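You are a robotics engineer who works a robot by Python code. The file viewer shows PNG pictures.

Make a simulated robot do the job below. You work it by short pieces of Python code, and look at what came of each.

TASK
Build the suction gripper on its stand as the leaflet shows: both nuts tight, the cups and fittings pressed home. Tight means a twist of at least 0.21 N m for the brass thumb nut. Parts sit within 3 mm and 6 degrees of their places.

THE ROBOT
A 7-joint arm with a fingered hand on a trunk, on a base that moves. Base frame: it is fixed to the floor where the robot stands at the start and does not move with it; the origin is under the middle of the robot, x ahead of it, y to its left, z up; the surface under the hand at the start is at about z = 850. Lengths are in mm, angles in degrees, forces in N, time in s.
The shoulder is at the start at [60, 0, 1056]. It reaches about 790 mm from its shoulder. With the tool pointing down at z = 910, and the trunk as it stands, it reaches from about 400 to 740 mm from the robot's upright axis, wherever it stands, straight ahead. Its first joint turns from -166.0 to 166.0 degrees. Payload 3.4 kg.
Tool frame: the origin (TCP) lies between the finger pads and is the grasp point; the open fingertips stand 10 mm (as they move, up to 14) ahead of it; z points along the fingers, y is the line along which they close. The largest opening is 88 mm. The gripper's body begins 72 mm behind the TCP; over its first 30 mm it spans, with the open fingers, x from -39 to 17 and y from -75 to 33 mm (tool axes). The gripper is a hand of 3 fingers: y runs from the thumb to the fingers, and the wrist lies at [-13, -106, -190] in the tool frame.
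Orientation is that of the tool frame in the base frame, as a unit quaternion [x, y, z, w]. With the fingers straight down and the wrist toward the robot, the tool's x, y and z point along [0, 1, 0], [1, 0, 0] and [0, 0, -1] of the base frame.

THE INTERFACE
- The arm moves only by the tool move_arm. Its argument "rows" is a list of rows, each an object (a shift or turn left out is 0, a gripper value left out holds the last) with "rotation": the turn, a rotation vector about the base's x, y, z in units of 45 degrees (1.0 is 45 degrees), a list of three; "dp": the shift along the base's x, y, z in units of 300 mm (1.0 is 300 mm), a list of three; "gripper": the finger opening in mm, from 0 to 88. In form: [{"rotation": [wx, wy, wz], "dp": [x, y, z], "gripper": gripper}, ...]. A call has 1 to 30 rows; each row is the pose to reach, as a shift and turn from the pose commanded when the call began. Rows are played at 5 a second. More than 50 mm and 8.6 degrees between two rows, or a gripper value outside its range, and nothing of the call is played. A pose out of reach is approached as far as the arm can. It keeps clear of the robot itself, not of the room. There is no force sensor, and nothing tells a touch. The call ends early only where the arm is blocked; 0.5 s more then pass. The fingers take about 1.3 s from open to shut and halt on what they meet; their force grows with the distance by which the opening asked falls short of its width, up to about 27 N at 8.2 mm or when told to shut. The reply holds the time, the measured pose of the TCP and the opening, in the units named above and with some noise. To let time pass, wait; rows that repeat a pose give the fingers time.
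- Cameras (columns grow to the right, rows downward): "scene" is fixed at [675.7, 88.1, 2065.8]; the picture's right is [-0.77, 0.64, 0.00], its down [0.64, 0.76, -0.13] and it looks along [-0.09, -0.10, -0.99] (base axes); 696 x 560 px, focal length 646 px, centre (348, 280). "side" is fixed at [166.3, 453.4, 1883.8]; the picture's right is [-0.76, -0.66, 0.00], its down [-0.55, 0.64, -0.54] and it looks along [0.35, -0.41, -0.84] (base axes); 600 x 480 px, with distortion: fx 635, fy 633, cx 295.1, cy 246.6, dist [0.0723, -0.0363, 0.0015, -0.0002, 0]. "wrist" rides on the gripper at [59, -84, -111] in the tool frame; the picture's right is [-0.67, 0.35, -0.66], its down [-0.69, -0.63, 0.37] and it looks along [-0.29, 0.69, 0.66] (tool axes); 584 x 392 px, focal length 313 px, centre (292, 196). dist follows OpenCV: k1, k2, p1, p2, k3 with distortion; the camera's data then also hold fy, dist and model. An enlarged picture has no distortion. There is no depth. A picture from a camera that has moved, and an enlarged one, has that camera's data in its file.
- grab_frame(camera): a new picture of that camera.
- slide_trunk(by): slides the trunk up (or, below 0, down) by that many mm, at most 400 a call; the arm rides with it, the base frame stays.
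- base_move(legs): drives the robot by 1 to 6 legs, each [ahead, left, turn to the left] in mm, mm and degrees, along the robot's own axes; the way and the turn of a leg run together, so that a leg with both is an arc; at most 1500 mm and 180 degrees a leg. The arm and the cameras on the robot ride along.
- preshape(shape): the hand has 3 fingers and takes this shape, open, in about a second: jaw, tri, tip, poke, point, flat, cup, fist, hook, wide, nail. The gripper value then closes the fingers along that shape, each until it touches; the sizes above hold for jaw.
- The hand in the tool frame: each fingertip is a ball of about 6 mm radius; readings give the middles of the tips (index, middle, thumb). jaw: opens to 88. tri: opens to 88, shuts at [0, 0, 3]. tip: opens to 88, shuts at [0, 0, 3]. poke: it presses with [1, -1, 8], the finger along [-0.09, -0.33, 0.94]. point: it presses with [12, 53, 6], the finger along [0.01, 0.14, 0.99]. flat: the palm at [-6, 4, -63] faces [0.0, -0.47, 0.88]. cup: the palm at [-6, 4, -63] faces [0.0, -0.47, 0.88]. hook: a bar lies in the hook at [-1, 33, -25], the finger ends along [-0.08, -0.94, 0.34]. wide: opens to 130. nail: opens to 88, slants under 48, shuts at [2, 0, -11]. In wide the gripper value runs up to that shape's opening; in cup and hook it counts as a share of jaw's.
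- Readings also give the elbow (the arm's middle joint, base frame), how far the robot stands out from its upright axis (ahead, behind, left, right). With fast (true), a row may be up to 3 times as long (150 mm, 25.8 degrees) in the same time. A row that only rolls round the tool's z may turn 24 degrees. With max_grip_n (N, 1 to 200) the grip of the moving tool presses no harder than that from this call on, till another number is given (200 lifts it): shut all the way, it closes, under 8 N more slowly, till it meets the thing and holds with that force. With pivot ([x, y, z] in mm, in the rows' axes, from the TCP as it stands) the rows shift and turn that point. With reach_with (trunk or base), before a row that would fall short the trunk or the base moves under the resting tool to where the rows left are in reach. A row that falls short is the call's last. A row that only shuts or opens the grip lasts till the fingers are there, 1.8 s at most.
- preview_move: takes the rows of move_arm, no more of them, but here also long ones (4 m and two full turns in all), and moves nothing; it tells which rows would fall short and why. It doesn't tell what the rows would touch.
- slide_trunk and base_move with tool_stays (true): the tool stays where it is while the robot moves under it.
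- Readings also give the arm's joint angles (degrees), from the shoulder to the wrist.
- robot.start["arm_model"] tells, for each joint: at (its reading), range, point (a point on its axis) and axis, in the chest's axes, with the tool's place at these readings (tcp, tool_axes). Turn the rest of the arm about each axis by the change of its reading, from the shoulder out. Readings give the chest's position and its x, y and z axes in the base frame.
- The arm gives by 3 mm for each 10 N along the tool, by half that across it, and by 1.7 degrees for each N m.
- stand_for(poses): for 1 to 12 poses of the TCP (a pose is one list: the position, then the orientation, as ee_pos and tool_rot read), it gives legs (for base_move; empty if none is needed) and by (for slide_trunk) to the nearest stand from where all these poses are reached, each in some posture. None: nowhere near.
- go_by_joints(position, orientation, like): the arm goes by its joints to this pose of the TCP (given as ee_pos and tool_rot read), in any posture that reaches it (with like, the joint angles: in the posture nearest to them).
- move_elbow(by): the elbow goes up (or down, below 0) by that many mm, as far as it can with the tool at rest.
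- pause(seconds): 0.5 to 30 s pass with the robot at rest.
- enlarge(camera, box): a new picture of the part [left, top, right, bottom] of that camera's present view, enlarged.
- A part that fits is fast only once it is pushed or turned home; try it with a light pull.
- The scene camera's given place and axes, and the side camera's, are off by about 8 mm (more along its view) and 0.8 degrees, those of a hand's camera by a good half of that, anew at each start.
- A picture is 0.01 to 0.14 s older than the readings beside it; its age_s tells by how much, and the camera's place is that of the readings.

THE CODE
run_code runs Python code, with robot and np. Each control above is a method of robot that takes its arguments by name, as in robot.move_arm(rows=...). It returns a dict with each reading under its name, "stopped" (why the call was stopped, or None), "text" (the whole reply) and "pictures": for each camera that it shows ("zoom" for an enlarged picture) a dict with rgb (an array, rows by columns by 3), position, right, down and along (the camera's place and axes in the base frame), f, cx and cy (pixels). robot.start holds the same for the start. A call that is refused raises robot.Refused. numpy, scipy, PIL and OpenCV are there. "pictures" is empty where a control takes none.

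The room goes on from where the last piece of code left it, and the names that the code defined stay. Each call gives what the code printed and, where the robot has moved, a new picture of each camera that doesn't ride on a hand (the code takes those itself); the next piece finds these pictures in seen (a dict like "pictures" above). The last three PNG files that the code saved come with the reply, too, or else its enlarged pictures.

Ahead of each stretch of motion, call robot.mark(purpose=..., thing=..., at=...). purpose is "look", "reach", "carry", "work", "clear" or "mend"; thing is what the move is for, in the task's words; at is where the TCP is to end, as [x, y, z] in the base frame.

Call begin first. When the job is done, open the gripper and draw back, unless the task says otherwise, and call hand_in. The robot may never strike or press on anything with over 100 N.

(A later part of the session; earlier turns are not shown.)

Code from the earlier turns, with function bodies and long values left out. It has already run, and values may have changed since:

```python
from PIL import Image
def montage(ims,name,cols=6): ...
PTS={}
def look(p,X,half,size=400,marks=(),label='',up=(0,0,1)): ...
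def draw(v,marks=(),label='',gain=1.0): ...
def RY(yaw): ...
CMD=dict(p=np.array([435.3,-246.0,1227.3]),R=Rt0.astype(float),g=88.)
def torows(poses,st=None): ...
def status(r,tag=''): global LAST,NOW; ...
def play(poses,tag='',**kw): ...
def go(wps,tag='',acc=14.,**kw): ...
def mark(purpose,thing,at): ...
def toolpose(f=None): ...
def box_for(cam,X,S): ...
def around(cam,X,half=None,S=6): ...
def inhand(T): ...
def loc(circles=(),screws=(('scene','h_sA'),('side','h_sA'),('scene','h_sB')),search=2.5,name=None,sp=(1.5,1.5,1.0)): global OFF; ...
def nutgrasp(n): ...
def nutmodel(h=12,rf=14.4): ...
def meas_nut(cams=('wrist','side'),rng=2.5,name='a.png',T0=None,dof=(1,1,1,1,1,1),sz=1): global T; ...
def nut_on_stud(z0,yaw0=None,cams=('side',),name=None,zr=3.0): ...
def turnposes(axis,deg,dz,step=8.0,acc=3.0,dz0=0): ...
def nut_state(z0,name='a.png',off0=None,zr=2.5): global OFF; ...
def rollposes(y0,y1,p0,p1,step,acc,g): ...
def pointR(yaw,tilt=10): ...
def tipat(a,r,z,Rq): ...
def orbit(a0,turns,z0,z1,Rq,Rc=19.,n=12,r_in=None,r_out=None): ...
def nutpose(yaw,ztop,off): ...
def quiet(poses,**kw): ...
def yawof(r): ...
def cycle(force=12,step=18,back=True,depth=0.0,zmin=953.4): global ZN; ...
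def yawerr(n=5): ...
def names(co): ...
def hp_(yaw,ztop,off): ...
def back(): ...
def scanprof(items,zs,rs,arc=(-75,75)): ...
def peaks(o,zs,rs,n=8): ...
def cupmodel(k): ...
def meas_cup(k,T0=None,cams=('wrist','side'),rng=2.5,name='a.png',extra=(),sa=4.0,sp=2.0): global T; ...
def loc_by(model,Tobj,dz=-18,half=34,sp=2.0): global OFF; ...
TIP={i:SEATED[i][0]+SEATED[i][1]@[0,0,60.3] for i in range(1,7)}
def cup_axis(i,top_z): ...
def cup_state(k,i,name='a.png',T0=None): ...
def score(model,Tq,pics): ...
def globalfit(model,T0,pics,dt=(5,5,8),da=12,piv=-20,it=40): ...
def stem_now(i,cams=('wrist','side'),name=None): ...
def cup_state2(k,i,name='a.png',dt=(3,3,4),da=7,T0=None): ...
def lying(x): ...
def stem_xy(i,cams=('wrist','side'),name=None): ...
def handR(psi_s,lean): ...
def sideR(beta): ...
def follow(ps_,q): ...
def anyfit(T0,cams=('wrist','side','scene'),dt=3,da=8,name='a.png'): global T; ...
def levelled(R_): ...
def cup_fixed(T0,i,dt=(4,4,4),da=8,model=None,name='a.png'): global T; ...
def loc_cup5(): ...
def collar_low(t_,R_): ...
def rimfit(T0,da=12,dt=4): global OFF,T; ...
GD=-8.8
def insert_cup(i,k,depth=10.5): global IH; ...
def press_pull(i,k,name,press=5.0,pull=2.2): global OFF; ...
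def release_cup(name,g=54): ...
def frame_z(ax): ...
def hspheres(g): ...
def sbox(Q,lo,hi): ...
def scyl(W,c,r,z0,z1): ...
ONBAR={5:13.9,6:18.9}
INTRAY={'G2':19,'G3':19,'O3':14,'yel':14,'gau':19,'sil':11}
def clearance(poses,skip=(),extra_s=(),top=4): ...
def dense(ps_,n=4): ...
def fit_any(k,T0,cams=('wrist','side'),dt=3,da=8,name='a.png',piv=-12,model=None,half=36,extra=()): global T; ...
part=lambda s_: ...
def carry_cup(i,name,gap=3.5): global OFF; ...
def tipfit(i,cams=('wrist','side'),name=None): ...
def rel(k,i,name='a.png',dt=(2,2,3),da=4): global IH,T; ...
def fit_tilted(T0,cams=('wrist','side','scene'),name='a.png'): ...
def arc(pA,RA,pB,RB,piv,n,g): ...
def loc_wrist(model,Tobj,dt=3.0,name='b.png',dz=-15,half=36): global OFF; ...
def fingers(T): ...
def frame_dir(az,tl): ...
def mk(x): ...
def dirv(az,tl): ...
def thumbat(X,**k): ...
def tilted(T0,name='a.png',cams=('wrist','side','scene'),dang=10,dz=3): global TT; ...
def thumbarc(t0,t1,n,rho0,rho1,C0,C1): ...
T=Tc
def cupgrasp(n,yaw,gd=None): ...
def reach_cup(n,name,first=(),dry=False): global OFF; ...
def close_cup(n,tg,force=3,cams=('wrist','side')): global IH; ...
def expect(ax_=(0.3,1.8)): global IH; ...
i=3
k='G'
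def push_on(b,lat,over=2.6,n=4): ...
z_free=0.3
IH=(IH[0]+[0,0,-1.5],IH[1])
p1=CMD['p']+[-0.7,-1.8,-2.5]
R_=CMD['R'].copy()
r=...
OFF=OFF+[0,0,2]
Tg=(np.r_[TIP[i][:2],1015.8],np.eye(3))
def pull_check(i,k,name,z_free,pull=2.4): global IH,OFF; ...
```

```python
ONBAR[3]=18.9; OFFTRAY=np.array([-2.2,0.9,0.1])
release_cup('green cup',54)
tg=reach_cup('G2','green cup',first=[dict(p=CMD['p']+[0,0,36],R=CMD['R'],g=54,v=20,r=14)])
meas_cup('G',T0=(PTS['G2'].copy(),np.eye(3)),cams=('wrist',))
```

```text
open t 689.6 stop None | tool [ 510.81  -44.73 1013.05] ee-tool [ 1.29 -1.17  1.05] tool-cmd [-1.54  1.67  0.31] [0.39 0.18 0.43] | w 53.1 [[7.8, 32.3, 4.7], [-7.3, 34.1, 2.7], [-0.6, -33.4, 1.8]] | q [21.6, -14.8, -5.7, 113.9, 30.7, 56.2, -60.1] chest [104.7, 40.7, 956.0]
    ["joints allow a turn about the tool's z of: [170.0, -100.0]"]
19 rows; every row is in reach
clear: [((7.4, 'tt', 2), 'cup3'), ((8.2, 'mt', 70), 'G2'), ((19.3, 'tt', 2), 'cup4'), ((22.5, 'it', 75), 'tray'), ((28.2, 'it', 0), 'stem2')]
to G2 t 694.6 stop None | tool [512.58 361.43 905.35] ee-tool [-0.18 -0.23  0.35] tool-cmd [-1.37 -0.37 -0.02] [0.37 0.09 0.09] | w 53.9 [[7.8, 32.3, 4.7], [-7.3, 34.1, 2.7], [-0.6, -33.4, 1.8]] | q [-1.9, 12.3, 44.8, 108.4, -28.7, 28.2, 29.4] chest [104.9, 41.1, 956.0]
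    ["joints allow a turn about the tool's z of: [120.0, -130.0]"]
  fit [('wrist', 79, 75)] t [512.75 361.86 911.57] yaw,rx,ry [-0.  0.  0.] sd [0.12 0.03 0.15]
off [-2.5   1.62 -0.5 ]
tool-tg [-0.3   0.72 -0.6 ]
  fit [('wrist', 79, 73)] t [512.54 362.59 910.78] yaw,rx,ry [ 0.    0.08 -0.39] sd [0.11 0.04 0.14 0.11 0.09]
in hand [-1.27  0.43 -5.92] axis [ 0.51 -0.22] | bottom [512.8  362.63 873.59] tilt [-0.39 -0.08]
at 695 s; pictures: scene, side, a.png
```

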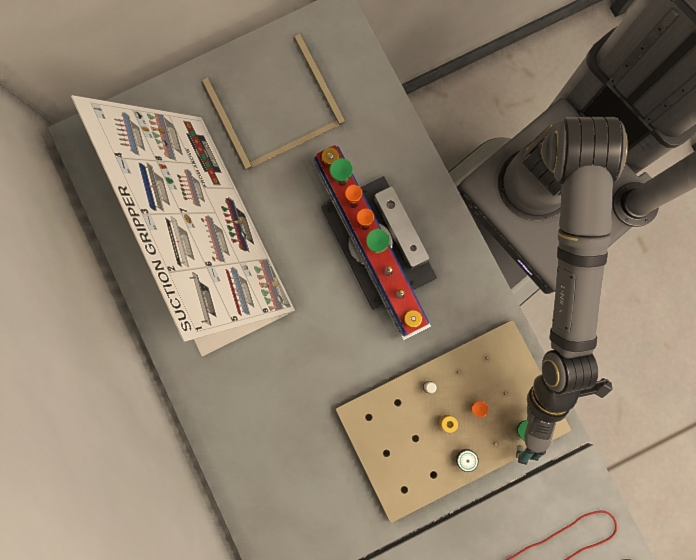

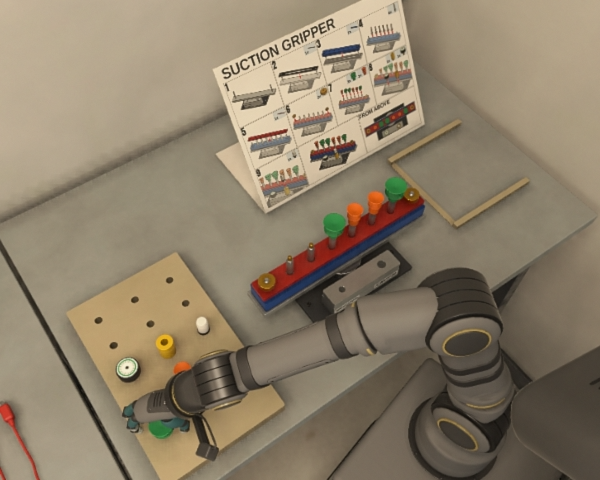

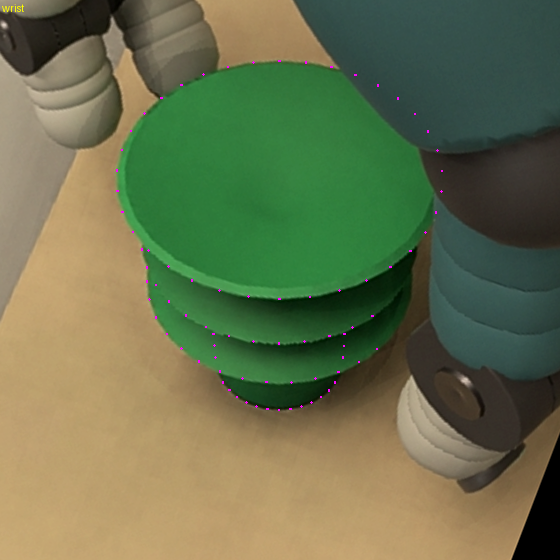

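```python
close_cup('G2',toolpose()[0],3,cams=('wrist',))
i=2;k='G'
if abs(IH[0][0]+1)<1.2 and abs(IH[0][2]+5.4)<1.3 and 23<NOW['w']<30:
    INTRAY.pop('G2'); expect((-1.5,1.5)); IH=(np.r_[IH[0][:2],-3.9],IH[1]); OFFBAR=np.array([-2.3,0.3,0.4])
    TIP[2]=PTS['c2']+[1.0,0.1,60.35]
    r=carry_cup(i,'green cup',gap=2.8)
    b=rel(k,i,dt=(3,3,4),da=7); fingers(T)
```

```text
close t 696.2 stop None | tool [512.59 361.46 905.46] ee-tool [-0.19 -0.16  0.34] tool-cmd [-1.36 -0.34  0.09] [0.36 0.08 0.12] | w 29.0 [[7.1, 17.5, 3.3], [-6.7, 18.6, 3.8], [0.6, -21.9, 1.5]] | q [-1.8, 12.3, 44.8, 108.4, -28.7, 28.2, 29.3] chest [105.5, 40.3, 956.3]
    ["joints allow a turn about the tool's z of: [120.0, -130.0]"]
loc off [-2.38  1.56 -0.44] n 1 res [0.01] sd [0.45 0.3  0.93]
  fit [('wrist', 75, 71)] t [511.61 361.63 910.79] yaw,rx,ry [ 0.    0.41 -0.22] sd [0.14 0.05 0.17 0.13 0.1 ]
in hand [-1.4  -0.95 -5.87] axis [ 0.13 -0.28] | bottom [511.76 361.9  873.59] tilt [-0.22 -0.41]
[-0.84 -0.94 -0.18]
fingers r,z: [[20.3, -9.2], [20.2, -9.8], [21.1, -7.3]]
17 rows; every row is in reach
clear: [((14.9, 'held', 56), 'cup3'), ((19.1, 'held', 41), 'stem1'), ((31.6, 'held', 0), 'tray'), ((32.3, 'held', 59), 'stem3')]
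carry t 700.1 stop None | tool [ 523.62   -2.37 1025.07] ee-tool [-0.62  0.77 -0.97] tool-cmd [-0.63 -1.45  0.34] [0.38 0.31 0.08] | w 28.3 [[6.4, 16.8, 3.4], [-6.9, 18.2, 3.1], [-0.6, -20.8, 1.9]] | q [19.6, -16.1, 0.5, 113.0, 28.0, 54.5, -50.2] chest [105.3, 39.8, 956.4]
    ["joints allow a turn about the tool's z of: [160.0, -100.0]"]
loc off [-1.35  0.33 -0.31] n 3 res [0.05, 0.05, 0.03] sd [0.18 0.21 0.52]
  fit [('wrist', 75, 68), ('side', 80, 75)] t [ 523.37   -2.78 1029.07] yaw,rx,ry [-15.04  -0.08   0.69] sd [0.05 0.03 0.07 0.09 0.07]
in hand [-2.31 -0.21 -4.62] axis [-1.36  1.94] | bottom [522.92  -2.72 991.88] tilt [ 0.68 -0.1 ]
   => bottom - tip [ 1.2  -0.4   2.83]
 stem 2 foot [0.95 0.47] tip [ 0.95  0.39 60.35]
REL bottom - tip [ 1.26 -0.69  2.83] tilt [ 0.68 -0.1 ]
fingers r,z: [[19.3, -7.6], [19.3, -7.0], [20.4, -7.3]]
at 700 s; pictures: scene, side, a.png
```

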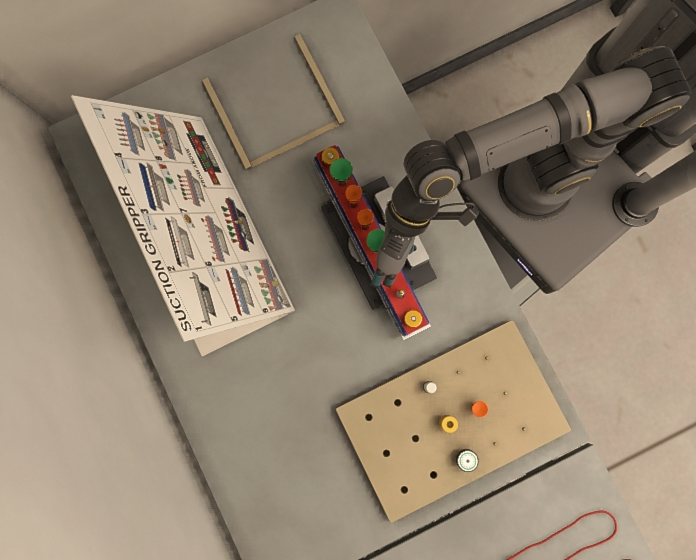

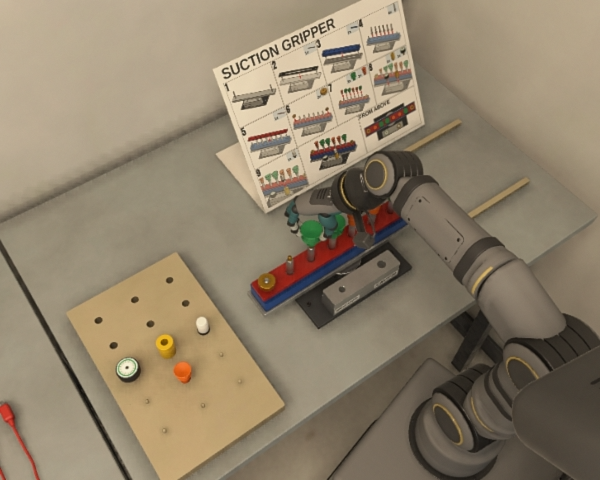

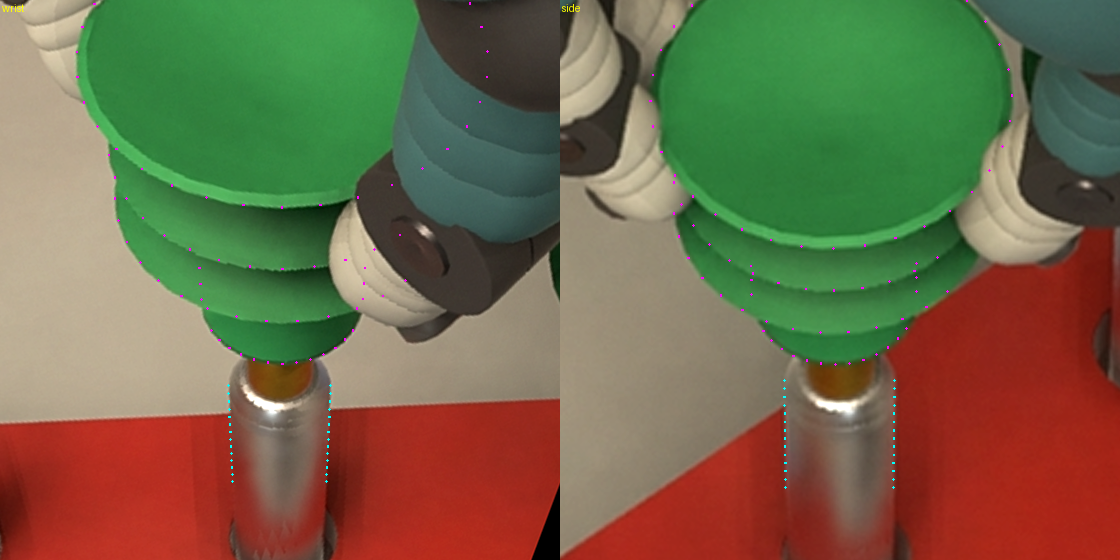

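```python
r=go([dict(p=CMD['p']+[-1.5,0.8,-1.7],R=CMD['R'],v=3)],'align')
b=rel(k,i); fingers(T)
```

```text
align t 701.5 stop None | tool [ 521.09   -1.27 1022.39] ee-tool [ 1.21 -0.93  0.71] tool-cmd [-1.66 -1.16 -0.64] [0.2  0.3  0.15] | w 28.3 [[6.4, 16.8, 3.4], [-6.9, 18.2, 3.1], [-0.6, -20.8, 1.9]] | q [19.6, -16.6, 0.5, 113.8, 28.1, 54.2, -50.4] chest [105.3, 39.8, 956.4]
    ["joints allow a turn about the tool's z of: [160.0, -100.0]"]
loc off [-1.89  0.1  -0.44] n 3 res [0.03, 0.07, 0.03] sd [0.18 0.21 0.52]
  fit [('wrist', 75, 70), ('side', 79, 75)] t [ 521.53   -2.18 1026.9 ] yaw,rx,ry [-14.96  -0.2    0.69] sd [0.05 0.03 0.07 0.09 0.08]
in hand [-2.35 -0.02 -4.26] axis [-1.44  1.96] | bottom [521.07  -2.19 989.7 ] tilt [0.72 0.02]
   => bottom - tip [-0.6  -0.16  0.65]
 stem 2 foot [ 1.29 -0.08] tip [ 1.32 -0.02 60.35]
REL bottom - tip [-0.98  0.25  0.65] tilt [0.72 0.02]
fingers r,z: [[19.1, -7.3], [19.1, -6.6], [20.6, -6.9]]
at 701 s; pictures: scene, side, a.png
```

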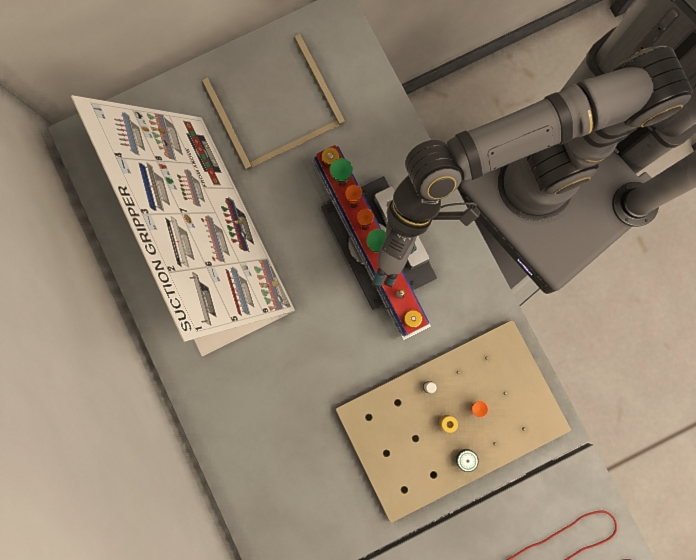

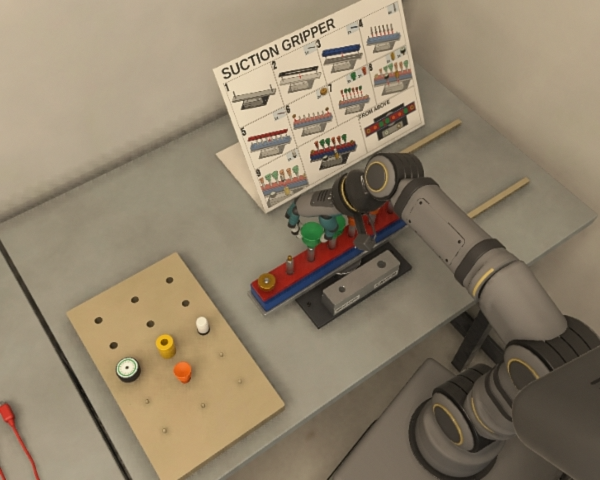

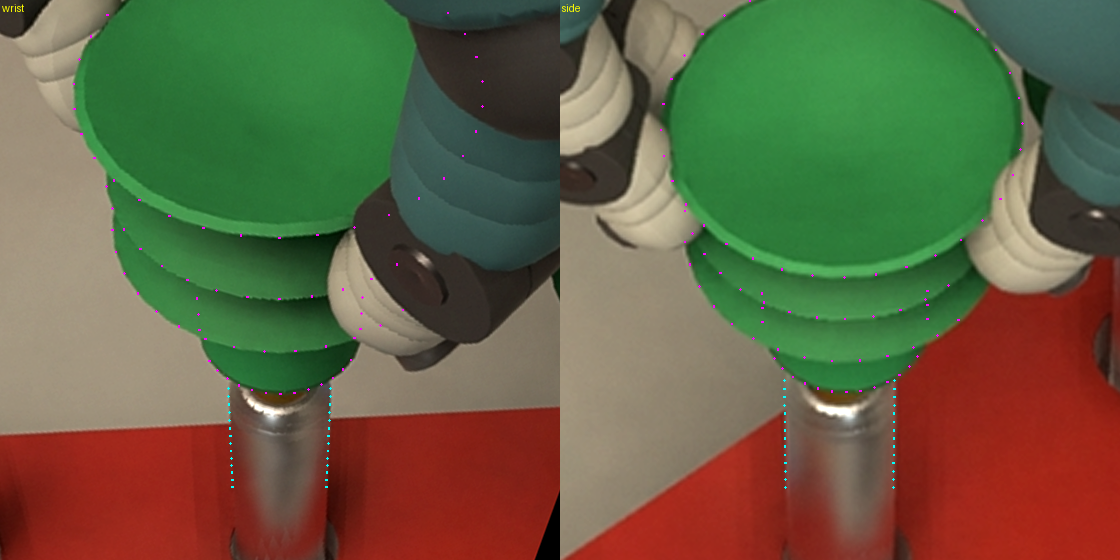

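```python
def firm_press(name,lat=(0,0),d=5.0,force=7):
    mark('work',name+' (press home)',CMD['p']+[0,0,-d])
    p1=CMD['p']+[lat[0],lat[1],-d/2]; R_=CMD['R'].copy()
    r=robot.move_arm(rows=[dict(x,gripper=0.0) for x in torows([dict(p=p1,R=R_,g=0.),dict(p=p1+[0,0,-d/2],R=R_,g=0.)])],max_grip_n=force); CMD['p']=p1+[0,0,-d/2]; status(r,'press')
z_free=-0.35
r=push_on(b,(0.5,-0.2),over=2.4)
tp=NOW['tips']
if 11<tp[0,1]<18.5 and 11<tp[1,1]<19.5 and -22<tp[2,1]<-13 and abs(tp[0,1]-tp[1,1])<5.5 and (NOW['p']-CMD['p'])[2]<3.5:
    firm_press('green cup'); OFF=OFF+[0,0,3.5]
Tg=(np.r_[TIP[i][:2],1015.8],np.eye(3))
b=cup_state2(k,i,T0=Tg,dt=(4,4,3),da=8); fingers(T); print('give',OFF[2]-z_free)
```

```text
on stem t 703.0 stop None | tool [ 522.25   -0.69 1009.41] ee-tool [ 0.35 -0.41  0.69] tool-cmd [-1.   -0.37  0.02] [0.22 0.28 0.01] | w 24.3 [[7.1, 13.6, 2.5], [-7.4, 16.4, 3.1], [0.1, -17.1, 1.8]] | q [19.2, -16.3, 0.3, 115.9, 28.8, 52.0, -51.6] chest [105.2, 39.9, 956.4]
    ["joints allow a turn about the tool's z of: [170.0, -110.0]"]
press t 703.8 stop None | tool [ 521.23   -0.54 1011.33] ee-tool [ 1.07 -0.66 -1.43] tool-cmd [-2.02 -0.23  6.95] [0.23 0.15 0.08] | w 22.9 [[7.2, 12.9, 2.5], [-7.4, 16.4, 3.1], [-0.3, -17.1, 1.8]] | q [19.2, -16.3, 0.3, 116.0, 28.9, 51.7, -51.6] chest [104.9, 40.8, 956.7]
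    ["joints allow a turn about the tool's z of: [170.0, -110.0]"]
loc off [-1.76  0.51  4.91] n 3 res [0.05, 0.04, 0.06] sd [0.18 0.21 0.53]
  fit [('wrist', 77, 66), ('side', 77, 68)] t [ 521.3    -2.97 1015.28] yaw,rx,ry [ 0.    0.13 -0.45] sd [0.05 0.04 0.08 0.08 0.08]
in hand [-3.04 -1.12 -5.94] axis [-1.2   0.97] | bottom [521.6   -2.89 978.08] tilt [-0.45 -0.13]
   => bottom - tip [ -0.44  -0.44 -10.98]
fingers r,z: [[17.4, -8.4], [18.2, -8.7], [16.1, -8.1]]
give 5.264986765935623
at 704 s; pictures: scene, side, a.png
```

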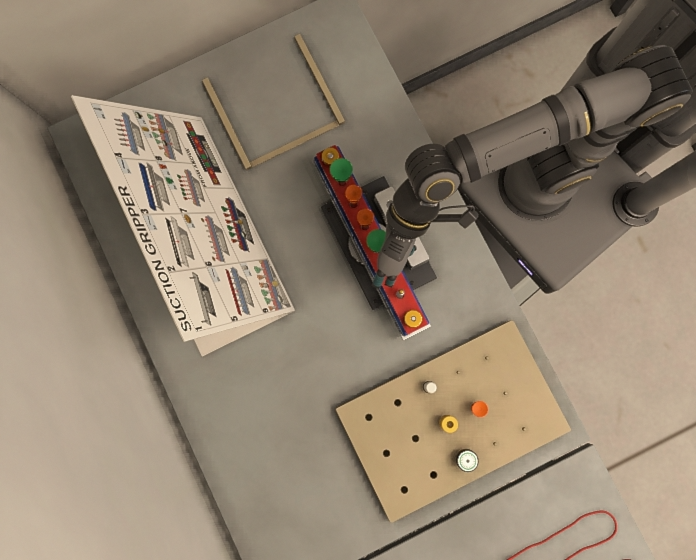

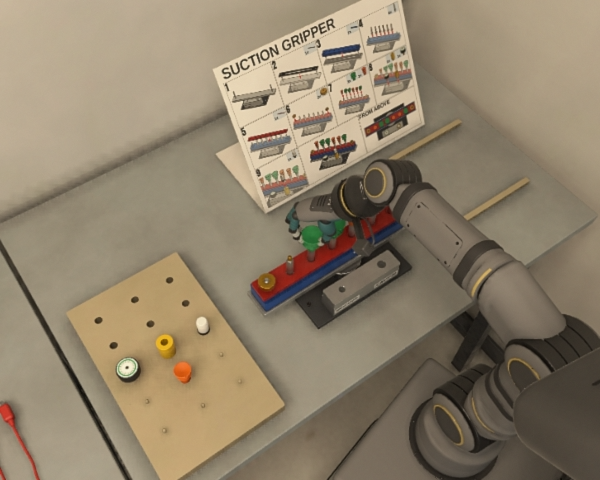

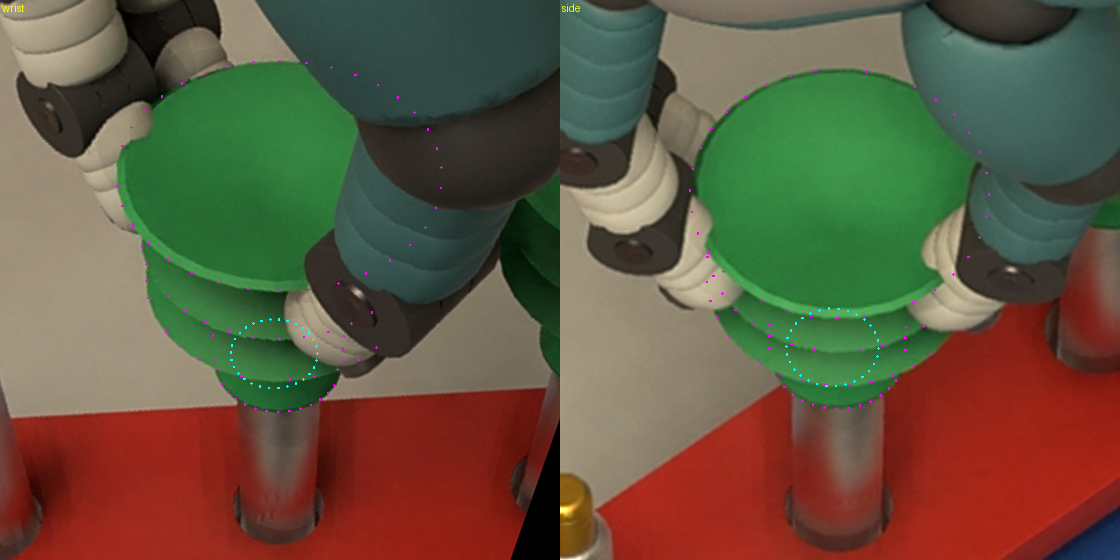

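```python
ok=pull_check(i,k,'green cup',z_free,pull=3.0); print(ok)
```

```text
pull t 705.0 stop None | tool [ 521.71   -0.3  1011.72] ee-tool [ 1.09 -0.5  -0.62] tool-cmd [-1.54  0.01 -0.93] [0.21 0.28 0.12] | w 20.8 [[7.2, 12.9, 2.5], [-6.2, 17.0, 3.2], [0.7, -17.2, 1.9]] | q [19.1, -16.3, 0.2, 115.7, 28.8, 52.2, -51.5] chest [105.0, 40.3, 955.4]
    ["joints allow a turn about the tool's z of: [170.0, -110.0]"]
loc off [-1.22  0.69 -2.12] n 3 res [0.07, 0.05, 0.02] sd [0.18 0.21 0.53]
  fit [('wrist', 74, 67), ('side', 76, 70)] t [ 521.7    -3.04 1015.57] yaw,rx,ry [-0.    0.11 -0.08] sd [0.06 0.04 0.08 0.08 0.08]
in hand [-3.2  -1.36 -5.01] axis [-1.27  1.2 ] | bottom [521.75  -2.97 978.37] tilt [-0.08 -0.11]
   => bottom - tip [ -0.29  -0.53 -10.68]
fingers r,z: [[17.7, -7.4], [18.8, -7.7], [16.1, -7.3]]
PULL 6 N depth 10.68
True
at 705 s; pictures: scene, side, b.png
```

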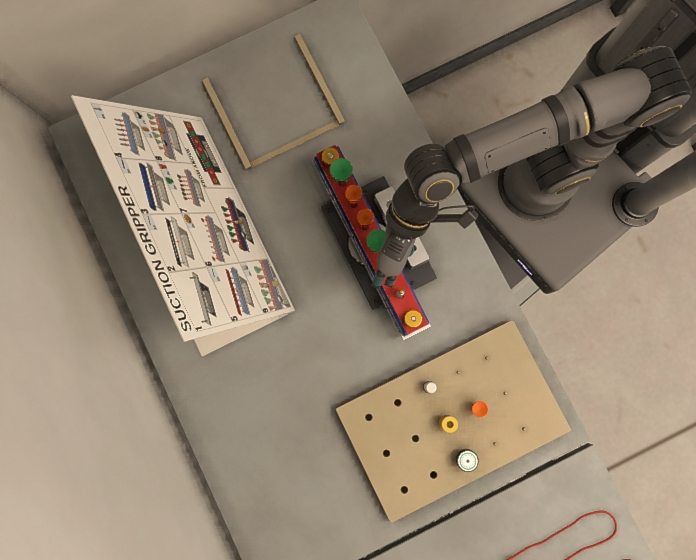

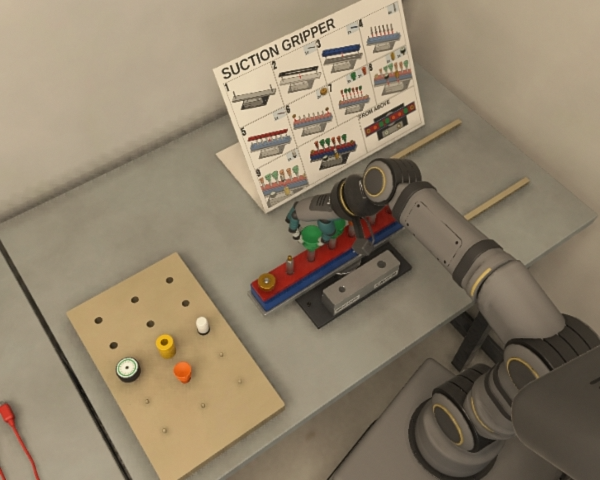

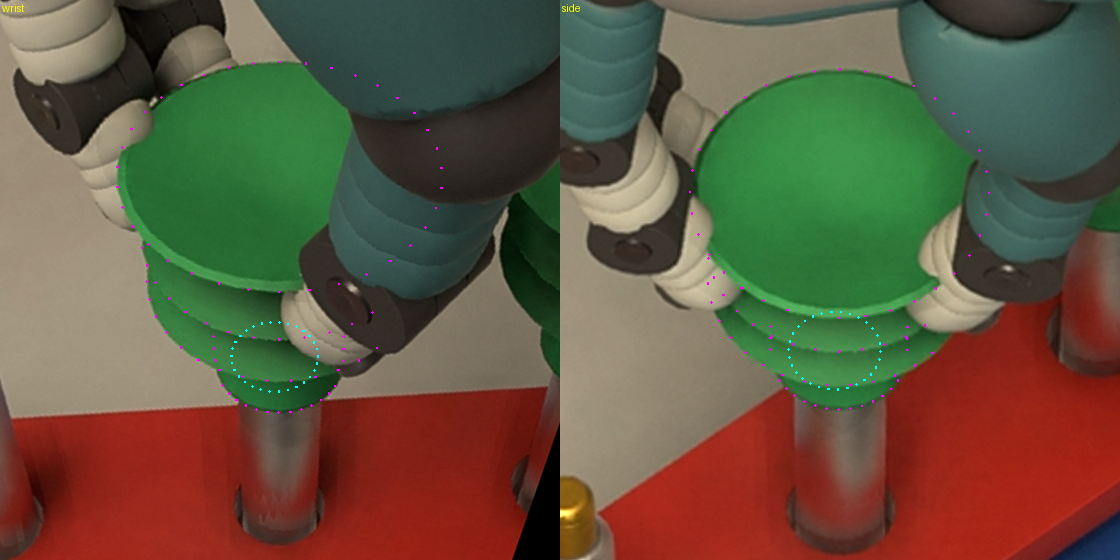

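```python
ONBAR[2]=18.9; OFFTRAY=np.array([-2.4,1.3,0.0])
def cupgrasp(n,yaw,gd=None): return PTS[n]+[0,0,(GD if gd is None else gd)+3.3]-RY(yaw)@np.array([-1.2,0.5,0])
release_cup('green cup',54)
tg=reach_cup('O3','orange cup',first=[dict(p=CMD['p']+[0,0,36],R=CMD['R'],g=54,v=20,r=14)])
meas_cup('O',T0=(PTS['O3'].copy(),np.eye(3)),cams=('wrist',))
PW_TRAY={n:around('wrist',PTS[n]+[0,0,-15],half=36) for n in ('gau','yel','sil') if box_for('wrist',PTS[n],6)[1]}
print(PW_TRAY.keys())
if PW_TRAY: montage([draw(look(p,PTS[n]+[0,0,-15],36,500),[],n,1.3) for n,p in PW_TRAY.items()],'b.png',3)
```

```text
open t 706.6 stop None | tool [ 520.61   -1.29 1013.37] ee-tool [ 1.49 -0.21 -1.17] tool-cmd [-2.64 -0.97  0.72] [0.33 0.33 0.12] | w 52.3 [[7.7, 32.1, 3.2], [-6.2, 33.0, 4.7], [-0.1, -33.1, 2.1]] | q [19.2, -16.3, 0.3, 115.4, 28.6, 52.5, -51.2] chest [104.8, 40.3, 955.5]
    ["joints allow a turn about the tool's z of: [170.0, -110.0]"]
17 rows; every row is in reach
clear: [((8.1, 'tt', 0), 'cup2'), ((8.2, 'mt', 61), 'O3'), ((16.4, 'tt', 0), 'cup3'), ((17.2, 'mD', 67), 'yel'), ((22.5, 'it', 67), 'tray')]
to O3 t 710.4 stop None | tool [551.33 280.89 904.81] ee-tool [ 1.27 -2.29  1.69] tool-cmd [-2.18  0.68 -0.72] [0.34 0.22 0.1 ] | w 43.8 [[7.7, 27.3, 3.6], [-6.2, 27.9, 3.5], [-0.3, -29.7, 1.6]] | q [-0.6, 6.7, 29.2, 112.2, 2.8, 25.1, -8.7] chest [105.0, 40.6, 955.5]
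    ["joints allow a turn about the tool's z of: [0.0, -130.0]"]
  fit [('wrist', 88, 87)] t [552.32 280.66 910.59] yaw,rx,ry [-0.  0.  0.] sd [0.13 0.02 0.16]
off [-2.51  1.45  0.44]
tool-tg [-0.11  0.15  0.44]
  fit [('wrist', 88, 85)] t [551.97 280.82 911.27] yaw,rx,ry [-0.   -0.05 -0.37] sd [0.13 0.03 0.16 0.08 0.1 ]
in hand [-1.2   0.31 -5.31] axis [ 0.66 -0.25] | bottom [552.2  280.79 874.07] tilt [-0.37  0.05]
dict_keys(['gau', 'yel'])
at 710 s; pictures: scene, side, a.png, b.png
```

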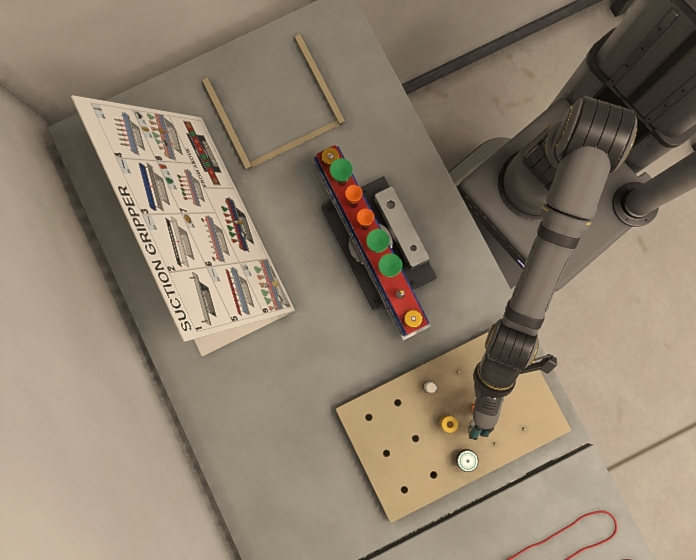

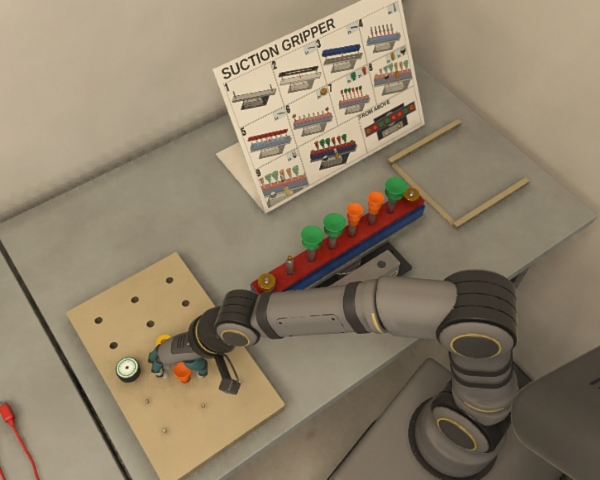

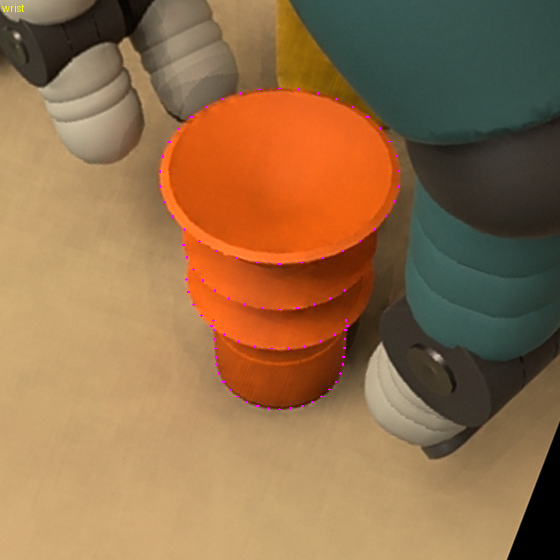

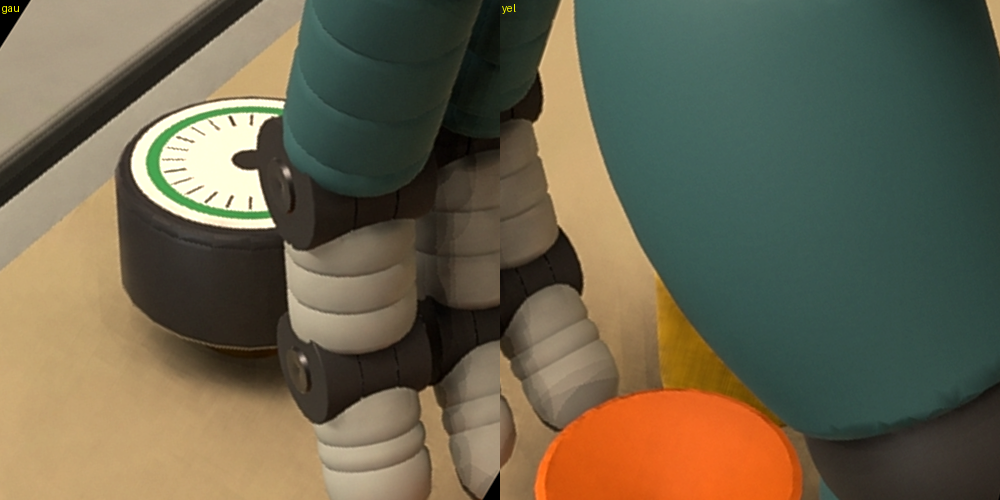

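```python
close_cup('O3',toolpose()[0],3,cams=('wrist','side'))
i=1;k='O'
if abs(IH[0][0]+1.2)<1.2 and abs(IH[0][2]+5.4)<1.3 and 14<NOW['w']<22:
    INTRAY.pop('O3'); expect((-1.3,1.7)); IH=(np.r_[IH[0][0]-0.5,IH[0][1]+0.4,-4.3],IH[1]); OFFBAR=np.array([-1.8,0.3,0.0])
    TIP[1]=PTS['c1']+[1.0,0.1,60.35]
    r=carry_cup(i,'orange cup',gap=2.8)
    b=rel(k,i,dt=(3,3,4),da=7); fingers(T)
```

```text
close t 712.3 stop None | tool [551.54 280.8  904.91] ee-tool [ 1.26 -2.3   1.69] tool-cmd [-1.97  0.59 -0.62] [0.34 0.16 0.11] | w 17.0 [[7.8, 12.1, 3.4], [-6.8, 13.9, 4.2], [0.6, -16.8, 1.7]] | q [-0.6, 6.7, 29.2, 112.2, 2.8, 25.1, -8.8] chest [105.0, 40.6, 955.5]
    ["joints allow a turn about the tool's z of: [0.0, -130.0]"]
loc off [-2.4   1.12  0.55] n 1 res [0.03] sd [0.47 0.33 0.91]
  fit [('wrist', 88, 80), ('side', 82, 71)] t [551.22 280.34 910.91] yaw,rx,ry [ 0.   -0.28  0.14] sd [0.05 0.03 0.09 0.08 0.08]
in hand [-0.85 -0.47 -4.84] axis [0.51 0.33] | bottom [551.13 280.16 873.71] tilt [0.14 0.28]
[-0.99 -0.47 -0.12]
fingers r,z: [[15.3, -8.1], [15.6, -9.0], [16.4, -6.6]]
14 rows; every row is in reach
clear: [((14.2, 'held', 47), 'cup2'), ((31.5, 'held', 47), 'stem2'), ((31.6, 'held', 0), 'tray'), ((31.9, 'mt', 0), 'yel')]
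carry t 715.6 stop None | tool [ 531.57   42.83 1024.79] ee-tool [ 2.73 -1.73 -0.49] tool-cmd [-2.12  0.3   0.08] [0.19 0.18 0.45] | w 16.2 [[6.5, 12.0, 2.7], [-7.6, 12.9, 4.1], [0.1, -17.5, 2.6]] | q [16.4, -16.6, 5.4, 113.5, 25.6, 51.1, -42.0] chest [104.8, 40.4, 955.5]
    ["joints allow a turn about the tool's z of: [150.0, -110.0]"]
loc off [-1.54  1.06  0.07] n 3 res [0.04, 0.06, 0.04] sd [0.18 0.2  0.52]
  fit [('wrist', 86, 81), ('side', 89, 86)] t [ 531.99   41.98 1029.34] yaw,rx,ry [-14.67  -0.95   0.55] sd [0.05 0.03 0.07 0.06 0.07]
in hand [-1.53 -0.59 -4.56] axis [-0.6   2.59] | bottom [531.49  41.48 992.15] tilt [0.77 0.78]
   => bottom - tip [-0.91  0.06  3.11]
 stem 1 foot [ 0.75 -0.56] tip [ 0.81 -0.58 60.35]
REL bottom - tip [-0.72  0.74  3.11] tilt [0.77 0.78]
fingers r,z: [[15.2, -6.8], [15.2, -8.0], [16.6, -7.9]]
at 716 s; pictures: scene, side, a.png
```

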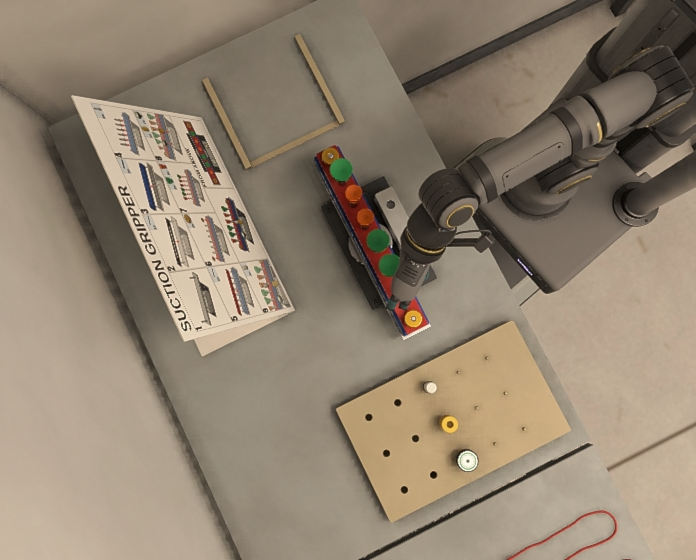

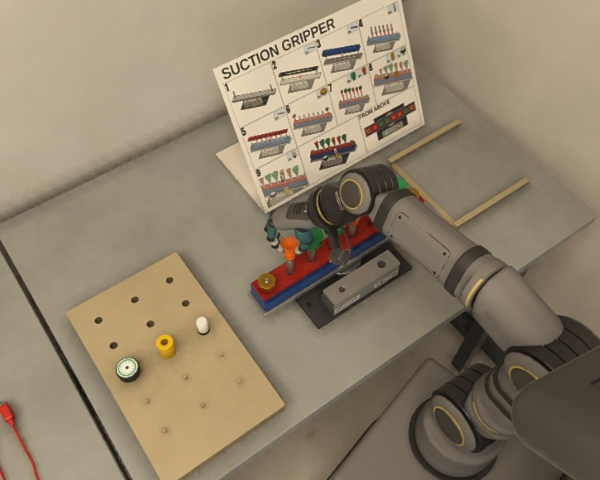

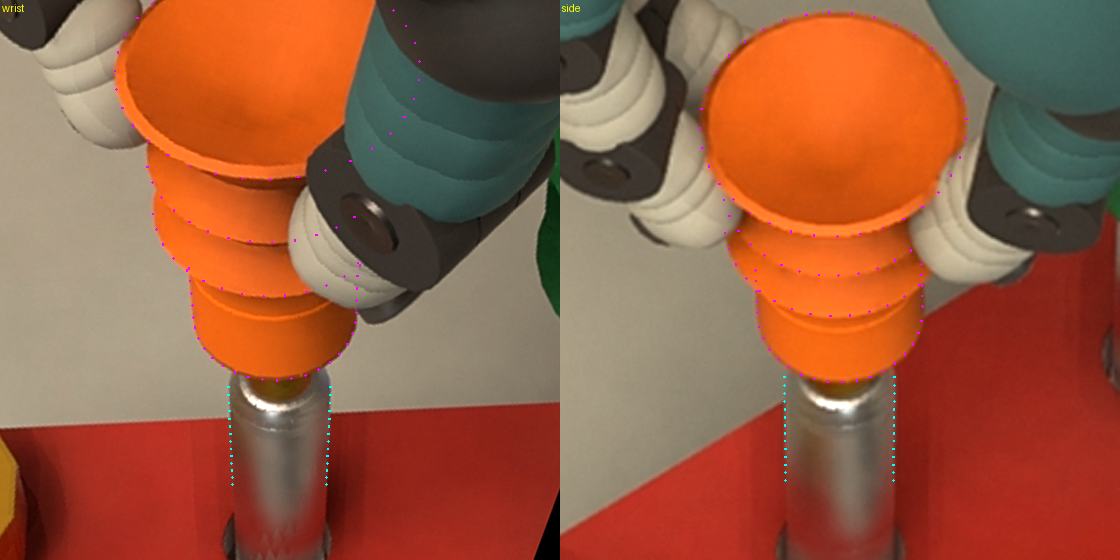

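```python
z_free=0.0
p1=CMD['p']+[0.6,-0.9,-1.4]; tot=b[2]-1.4+10.6+2.4; R_=CMD['R'].copy()
r=play([dict(p=p1,R=R_,g=0.)]+[dict(p=p1+[0,0,-tot*s_],R=R_,g=0.) for s_ in np.arange(1,5)/4],'on stem')
tp=NOW['tips']
if 6<tp[0,1]<14 and 7<tp[1,1]<15 and -18<tp[2,1]<-9.5 and abs(tp[0,1]-tp[1,1])<5 and (NOW['p']-CMD['p'])[2]<3.5:
    firm_press('orange cup',d=4.6); OFF=OFF+[0,0,3.5]
Tg=(np.r_[TIP[i][:2],1015.8],np.eye(3))
b=cup_state2(k,i,T0=Tg,dt=(4,4,3),da=8); fingers(T); print('give',OFF[2]-z_free)
```

```text
on stem t 716.9 stop None | tool [ 532.48   40.92 1010.82] ee-tool [ 1.42  1.38 -0.82] tool-cmd [-1.81 -0.71  2.22] [0.18 0.11 0.39] | w 15.7 [[6.7, 10.7, 2.6], [-6.4, 11.1, 3.3], [-0.4, -13.2, 2.7]] | q [16.0, -16.4, 5.1, 116.0, 26.4, 48.5, -43.4] chest [104.7, 40.4, 955.6]
    ["joints allow a turn about the tool's z of: [160.0, -110.0]"]
press t 717.8 stop None | tool [ 532.37   41.23 1009.01] ee-tool [ 0.93 -0.33  0.99] tool-cmd [-1.92 -0.4   5.01] [0.13 0.07 0.45] | w 14.5 [[6.8, 10.5, 3.2], [-7.8, 12.4, 4.0], [-0.3, -12.1, 1.4]] | q [16.0, -16.4, 5.0, 116.2, 26.5, 48.3, -43.6] chest [103.9, 40.0, 955.2]
    ["joints allow a turn about the tool's z of: [160.0, -120.0]"]
loc off [-2.21  0.49  4.66] n 3 res [0.04, 0.06, 0.07] sd [0.18 0.2  0.53]
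  fit [('wrist', 86, 77), ('side', 88, 82)] t [ 532.19   40.34 1015.23] yaw,rx,ry [-0.   -0.13 -0.38] sd [0.05 0.04 0.08 0.07 0.08]
in hand [-1.83 -0.33 -6.54] axis [-0.9   1.36] | bottom [532.43  40.26 978.03] tilt [-0.38  0.13]
   => bottom - tip [  0.23  -0.47 -11.01]
fingers r,z: [[13.9, -9.6], [14.4, -10.1], [11.7, -8.2]]
give 4.664851834629189
at 718 s; pictures: scene, side, a.png
```

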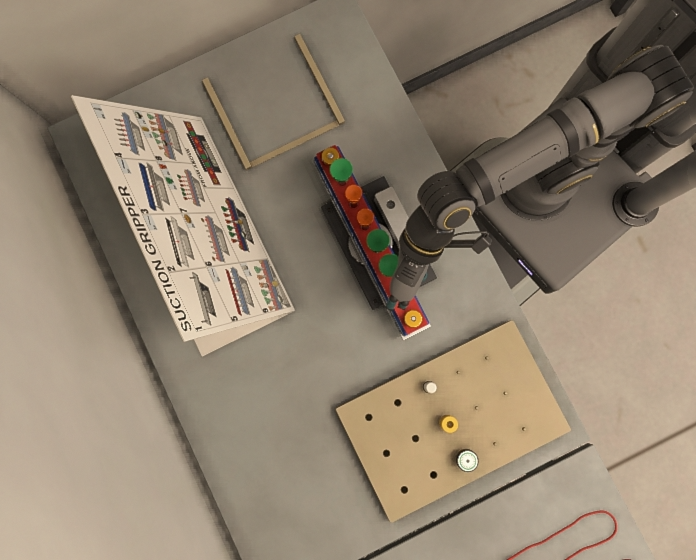

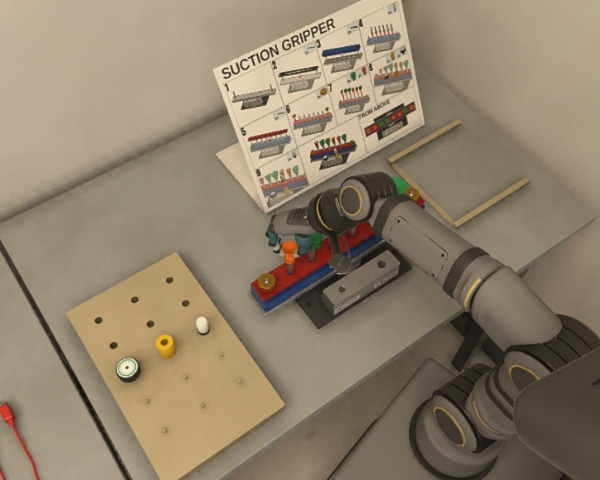

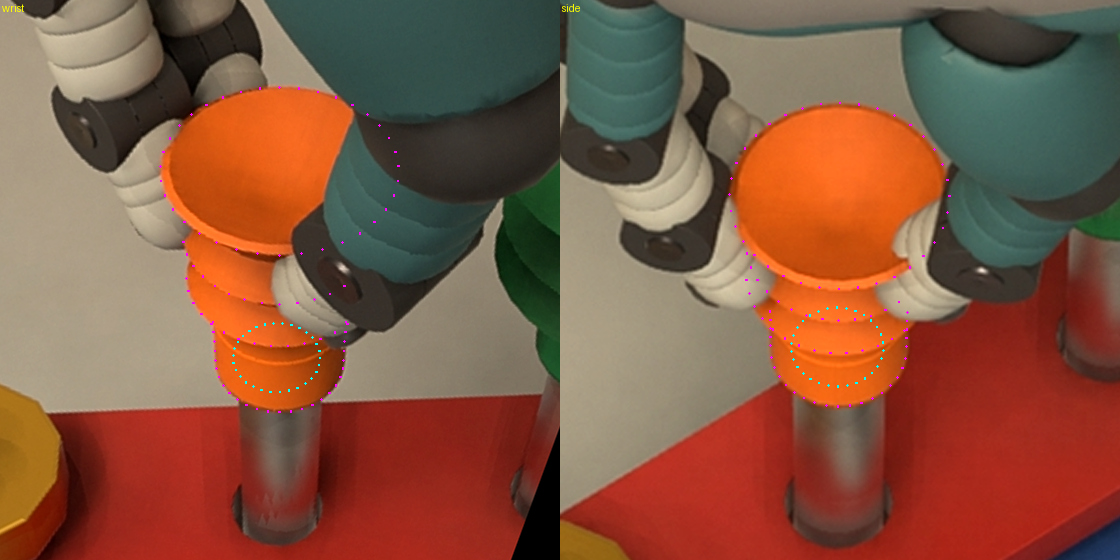

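```python
ok=pull_check(i,k,'orange cup',z_free,pull=3.2); print(ok); ONBAR[1]=13.9
```

```text
pull t 719.0 stop None | tool [ 533.87   41.44 1010.71] ee-tool [ 0.83 -0.94  1.59] tool-cmd [-0.42 -0.19 -1.15] [0.14 0.24 0.45] | w 12.2 [[7.1, 8.8, 3.0], [-7.7, 11.1, 4.0], [0.3, -12.4, 2.3]] | q [16.0, -16.3, 5.0, 115.7, 26.4, 48.8, -43.4] chest [104.6, 40.1, 955.9]
    ["joints allow a turn about the tool's z of: [160.0, -110.0]"]
loc off [-1.    0.73 -1.42] n 3 res [0.08, 0.07, 0.01] sd [0.18 0.2  0.53]
  fit [('wrist', 84, 74), ('side', 87, 80)] t [ 532.59   40.42 1015.45] yaw,rx,ry [ 0.   -0.25  0.02] sd [0.06 0.04 0.08 0.06 0.08]
in hand [-1.67 -1.2  -5.01] axis [-0.86  1.63] | bottom [532.58  40.26 978.25] tilt [0.02 0.25]
   => bottom - tip [  0.37  -0.48 -10.79]
fingers r,z: [[13.4, -7.9], [14.0, -8.6], [11.1, -7.7]]
PULL 5 N depth 10.79
True
at 719 s; pictures: scene, side, b.png
```

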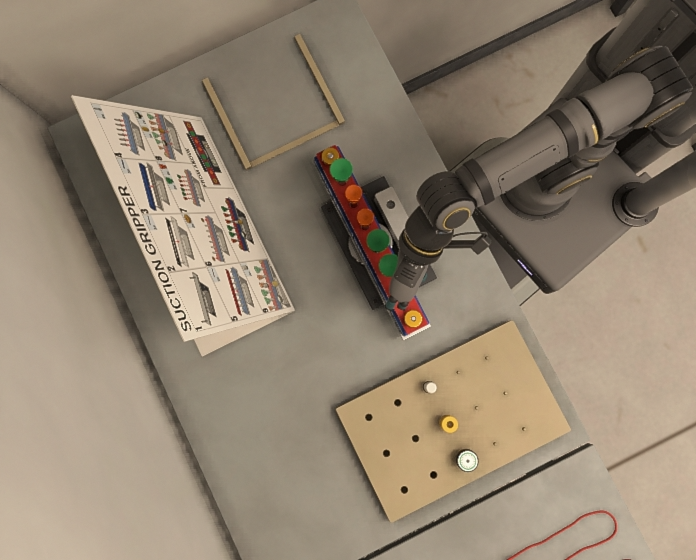

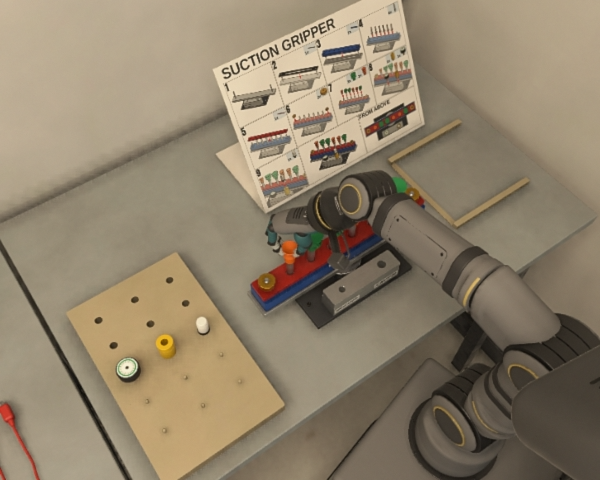

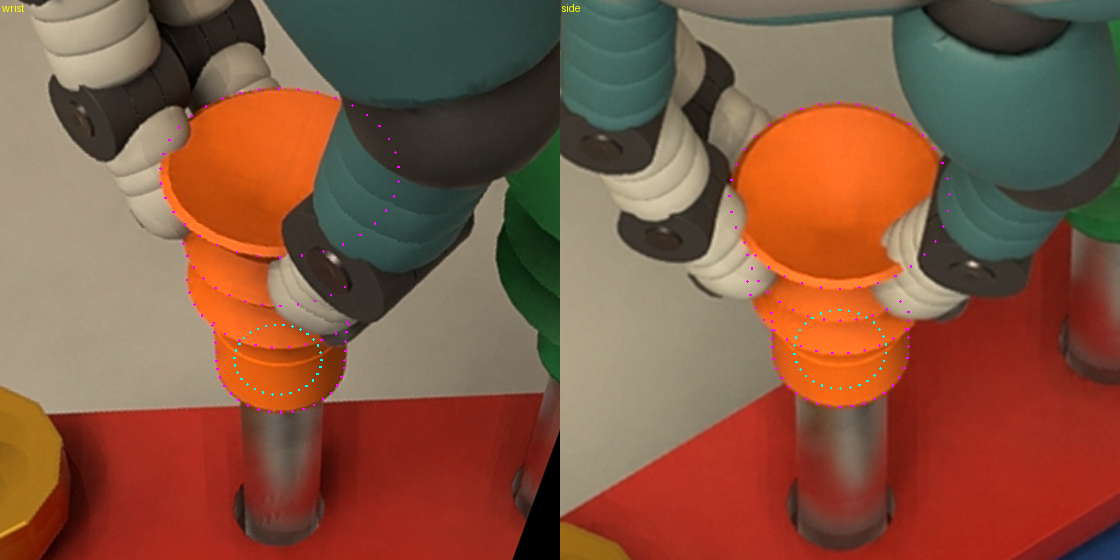

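```python
ims=[]
for n in ('gau','yel','sil'):
    ims.append(draw(look(around('side',PTS[n]+[0,0,-14],half=32),PTS[n]+[0,0,-14],32,450),[],n,1.3))
for n in ('gau','yel','sil'):
    ims.append(draw(look(around('scene',PTS[n]+[0,0,-14],half=32),PTS[n]+[0,0,-14],32,450),[],n,1.3))
montage(ims,'a.png',3)
z1=robot.enlarge(camera='side',box=[245,150,325,214])['pictures']['zoom']; z2=robot.enlarge(camera='side',box=[355,45,435,109])['pictures']['zoom']; z3=robot.enlarge(camera='side',box=[300,120,380,184])['pictures']['zoom']; z4=robot.enlarge(camera='side',box=[305,235,420,327])['pictures']['zoom']
montage([Image.fromarray(z['rgb']) for z in (z2,z1,z3,z4)],'b.png',2)
```

```text
at 719 s; pictures: a.png, b.png
```

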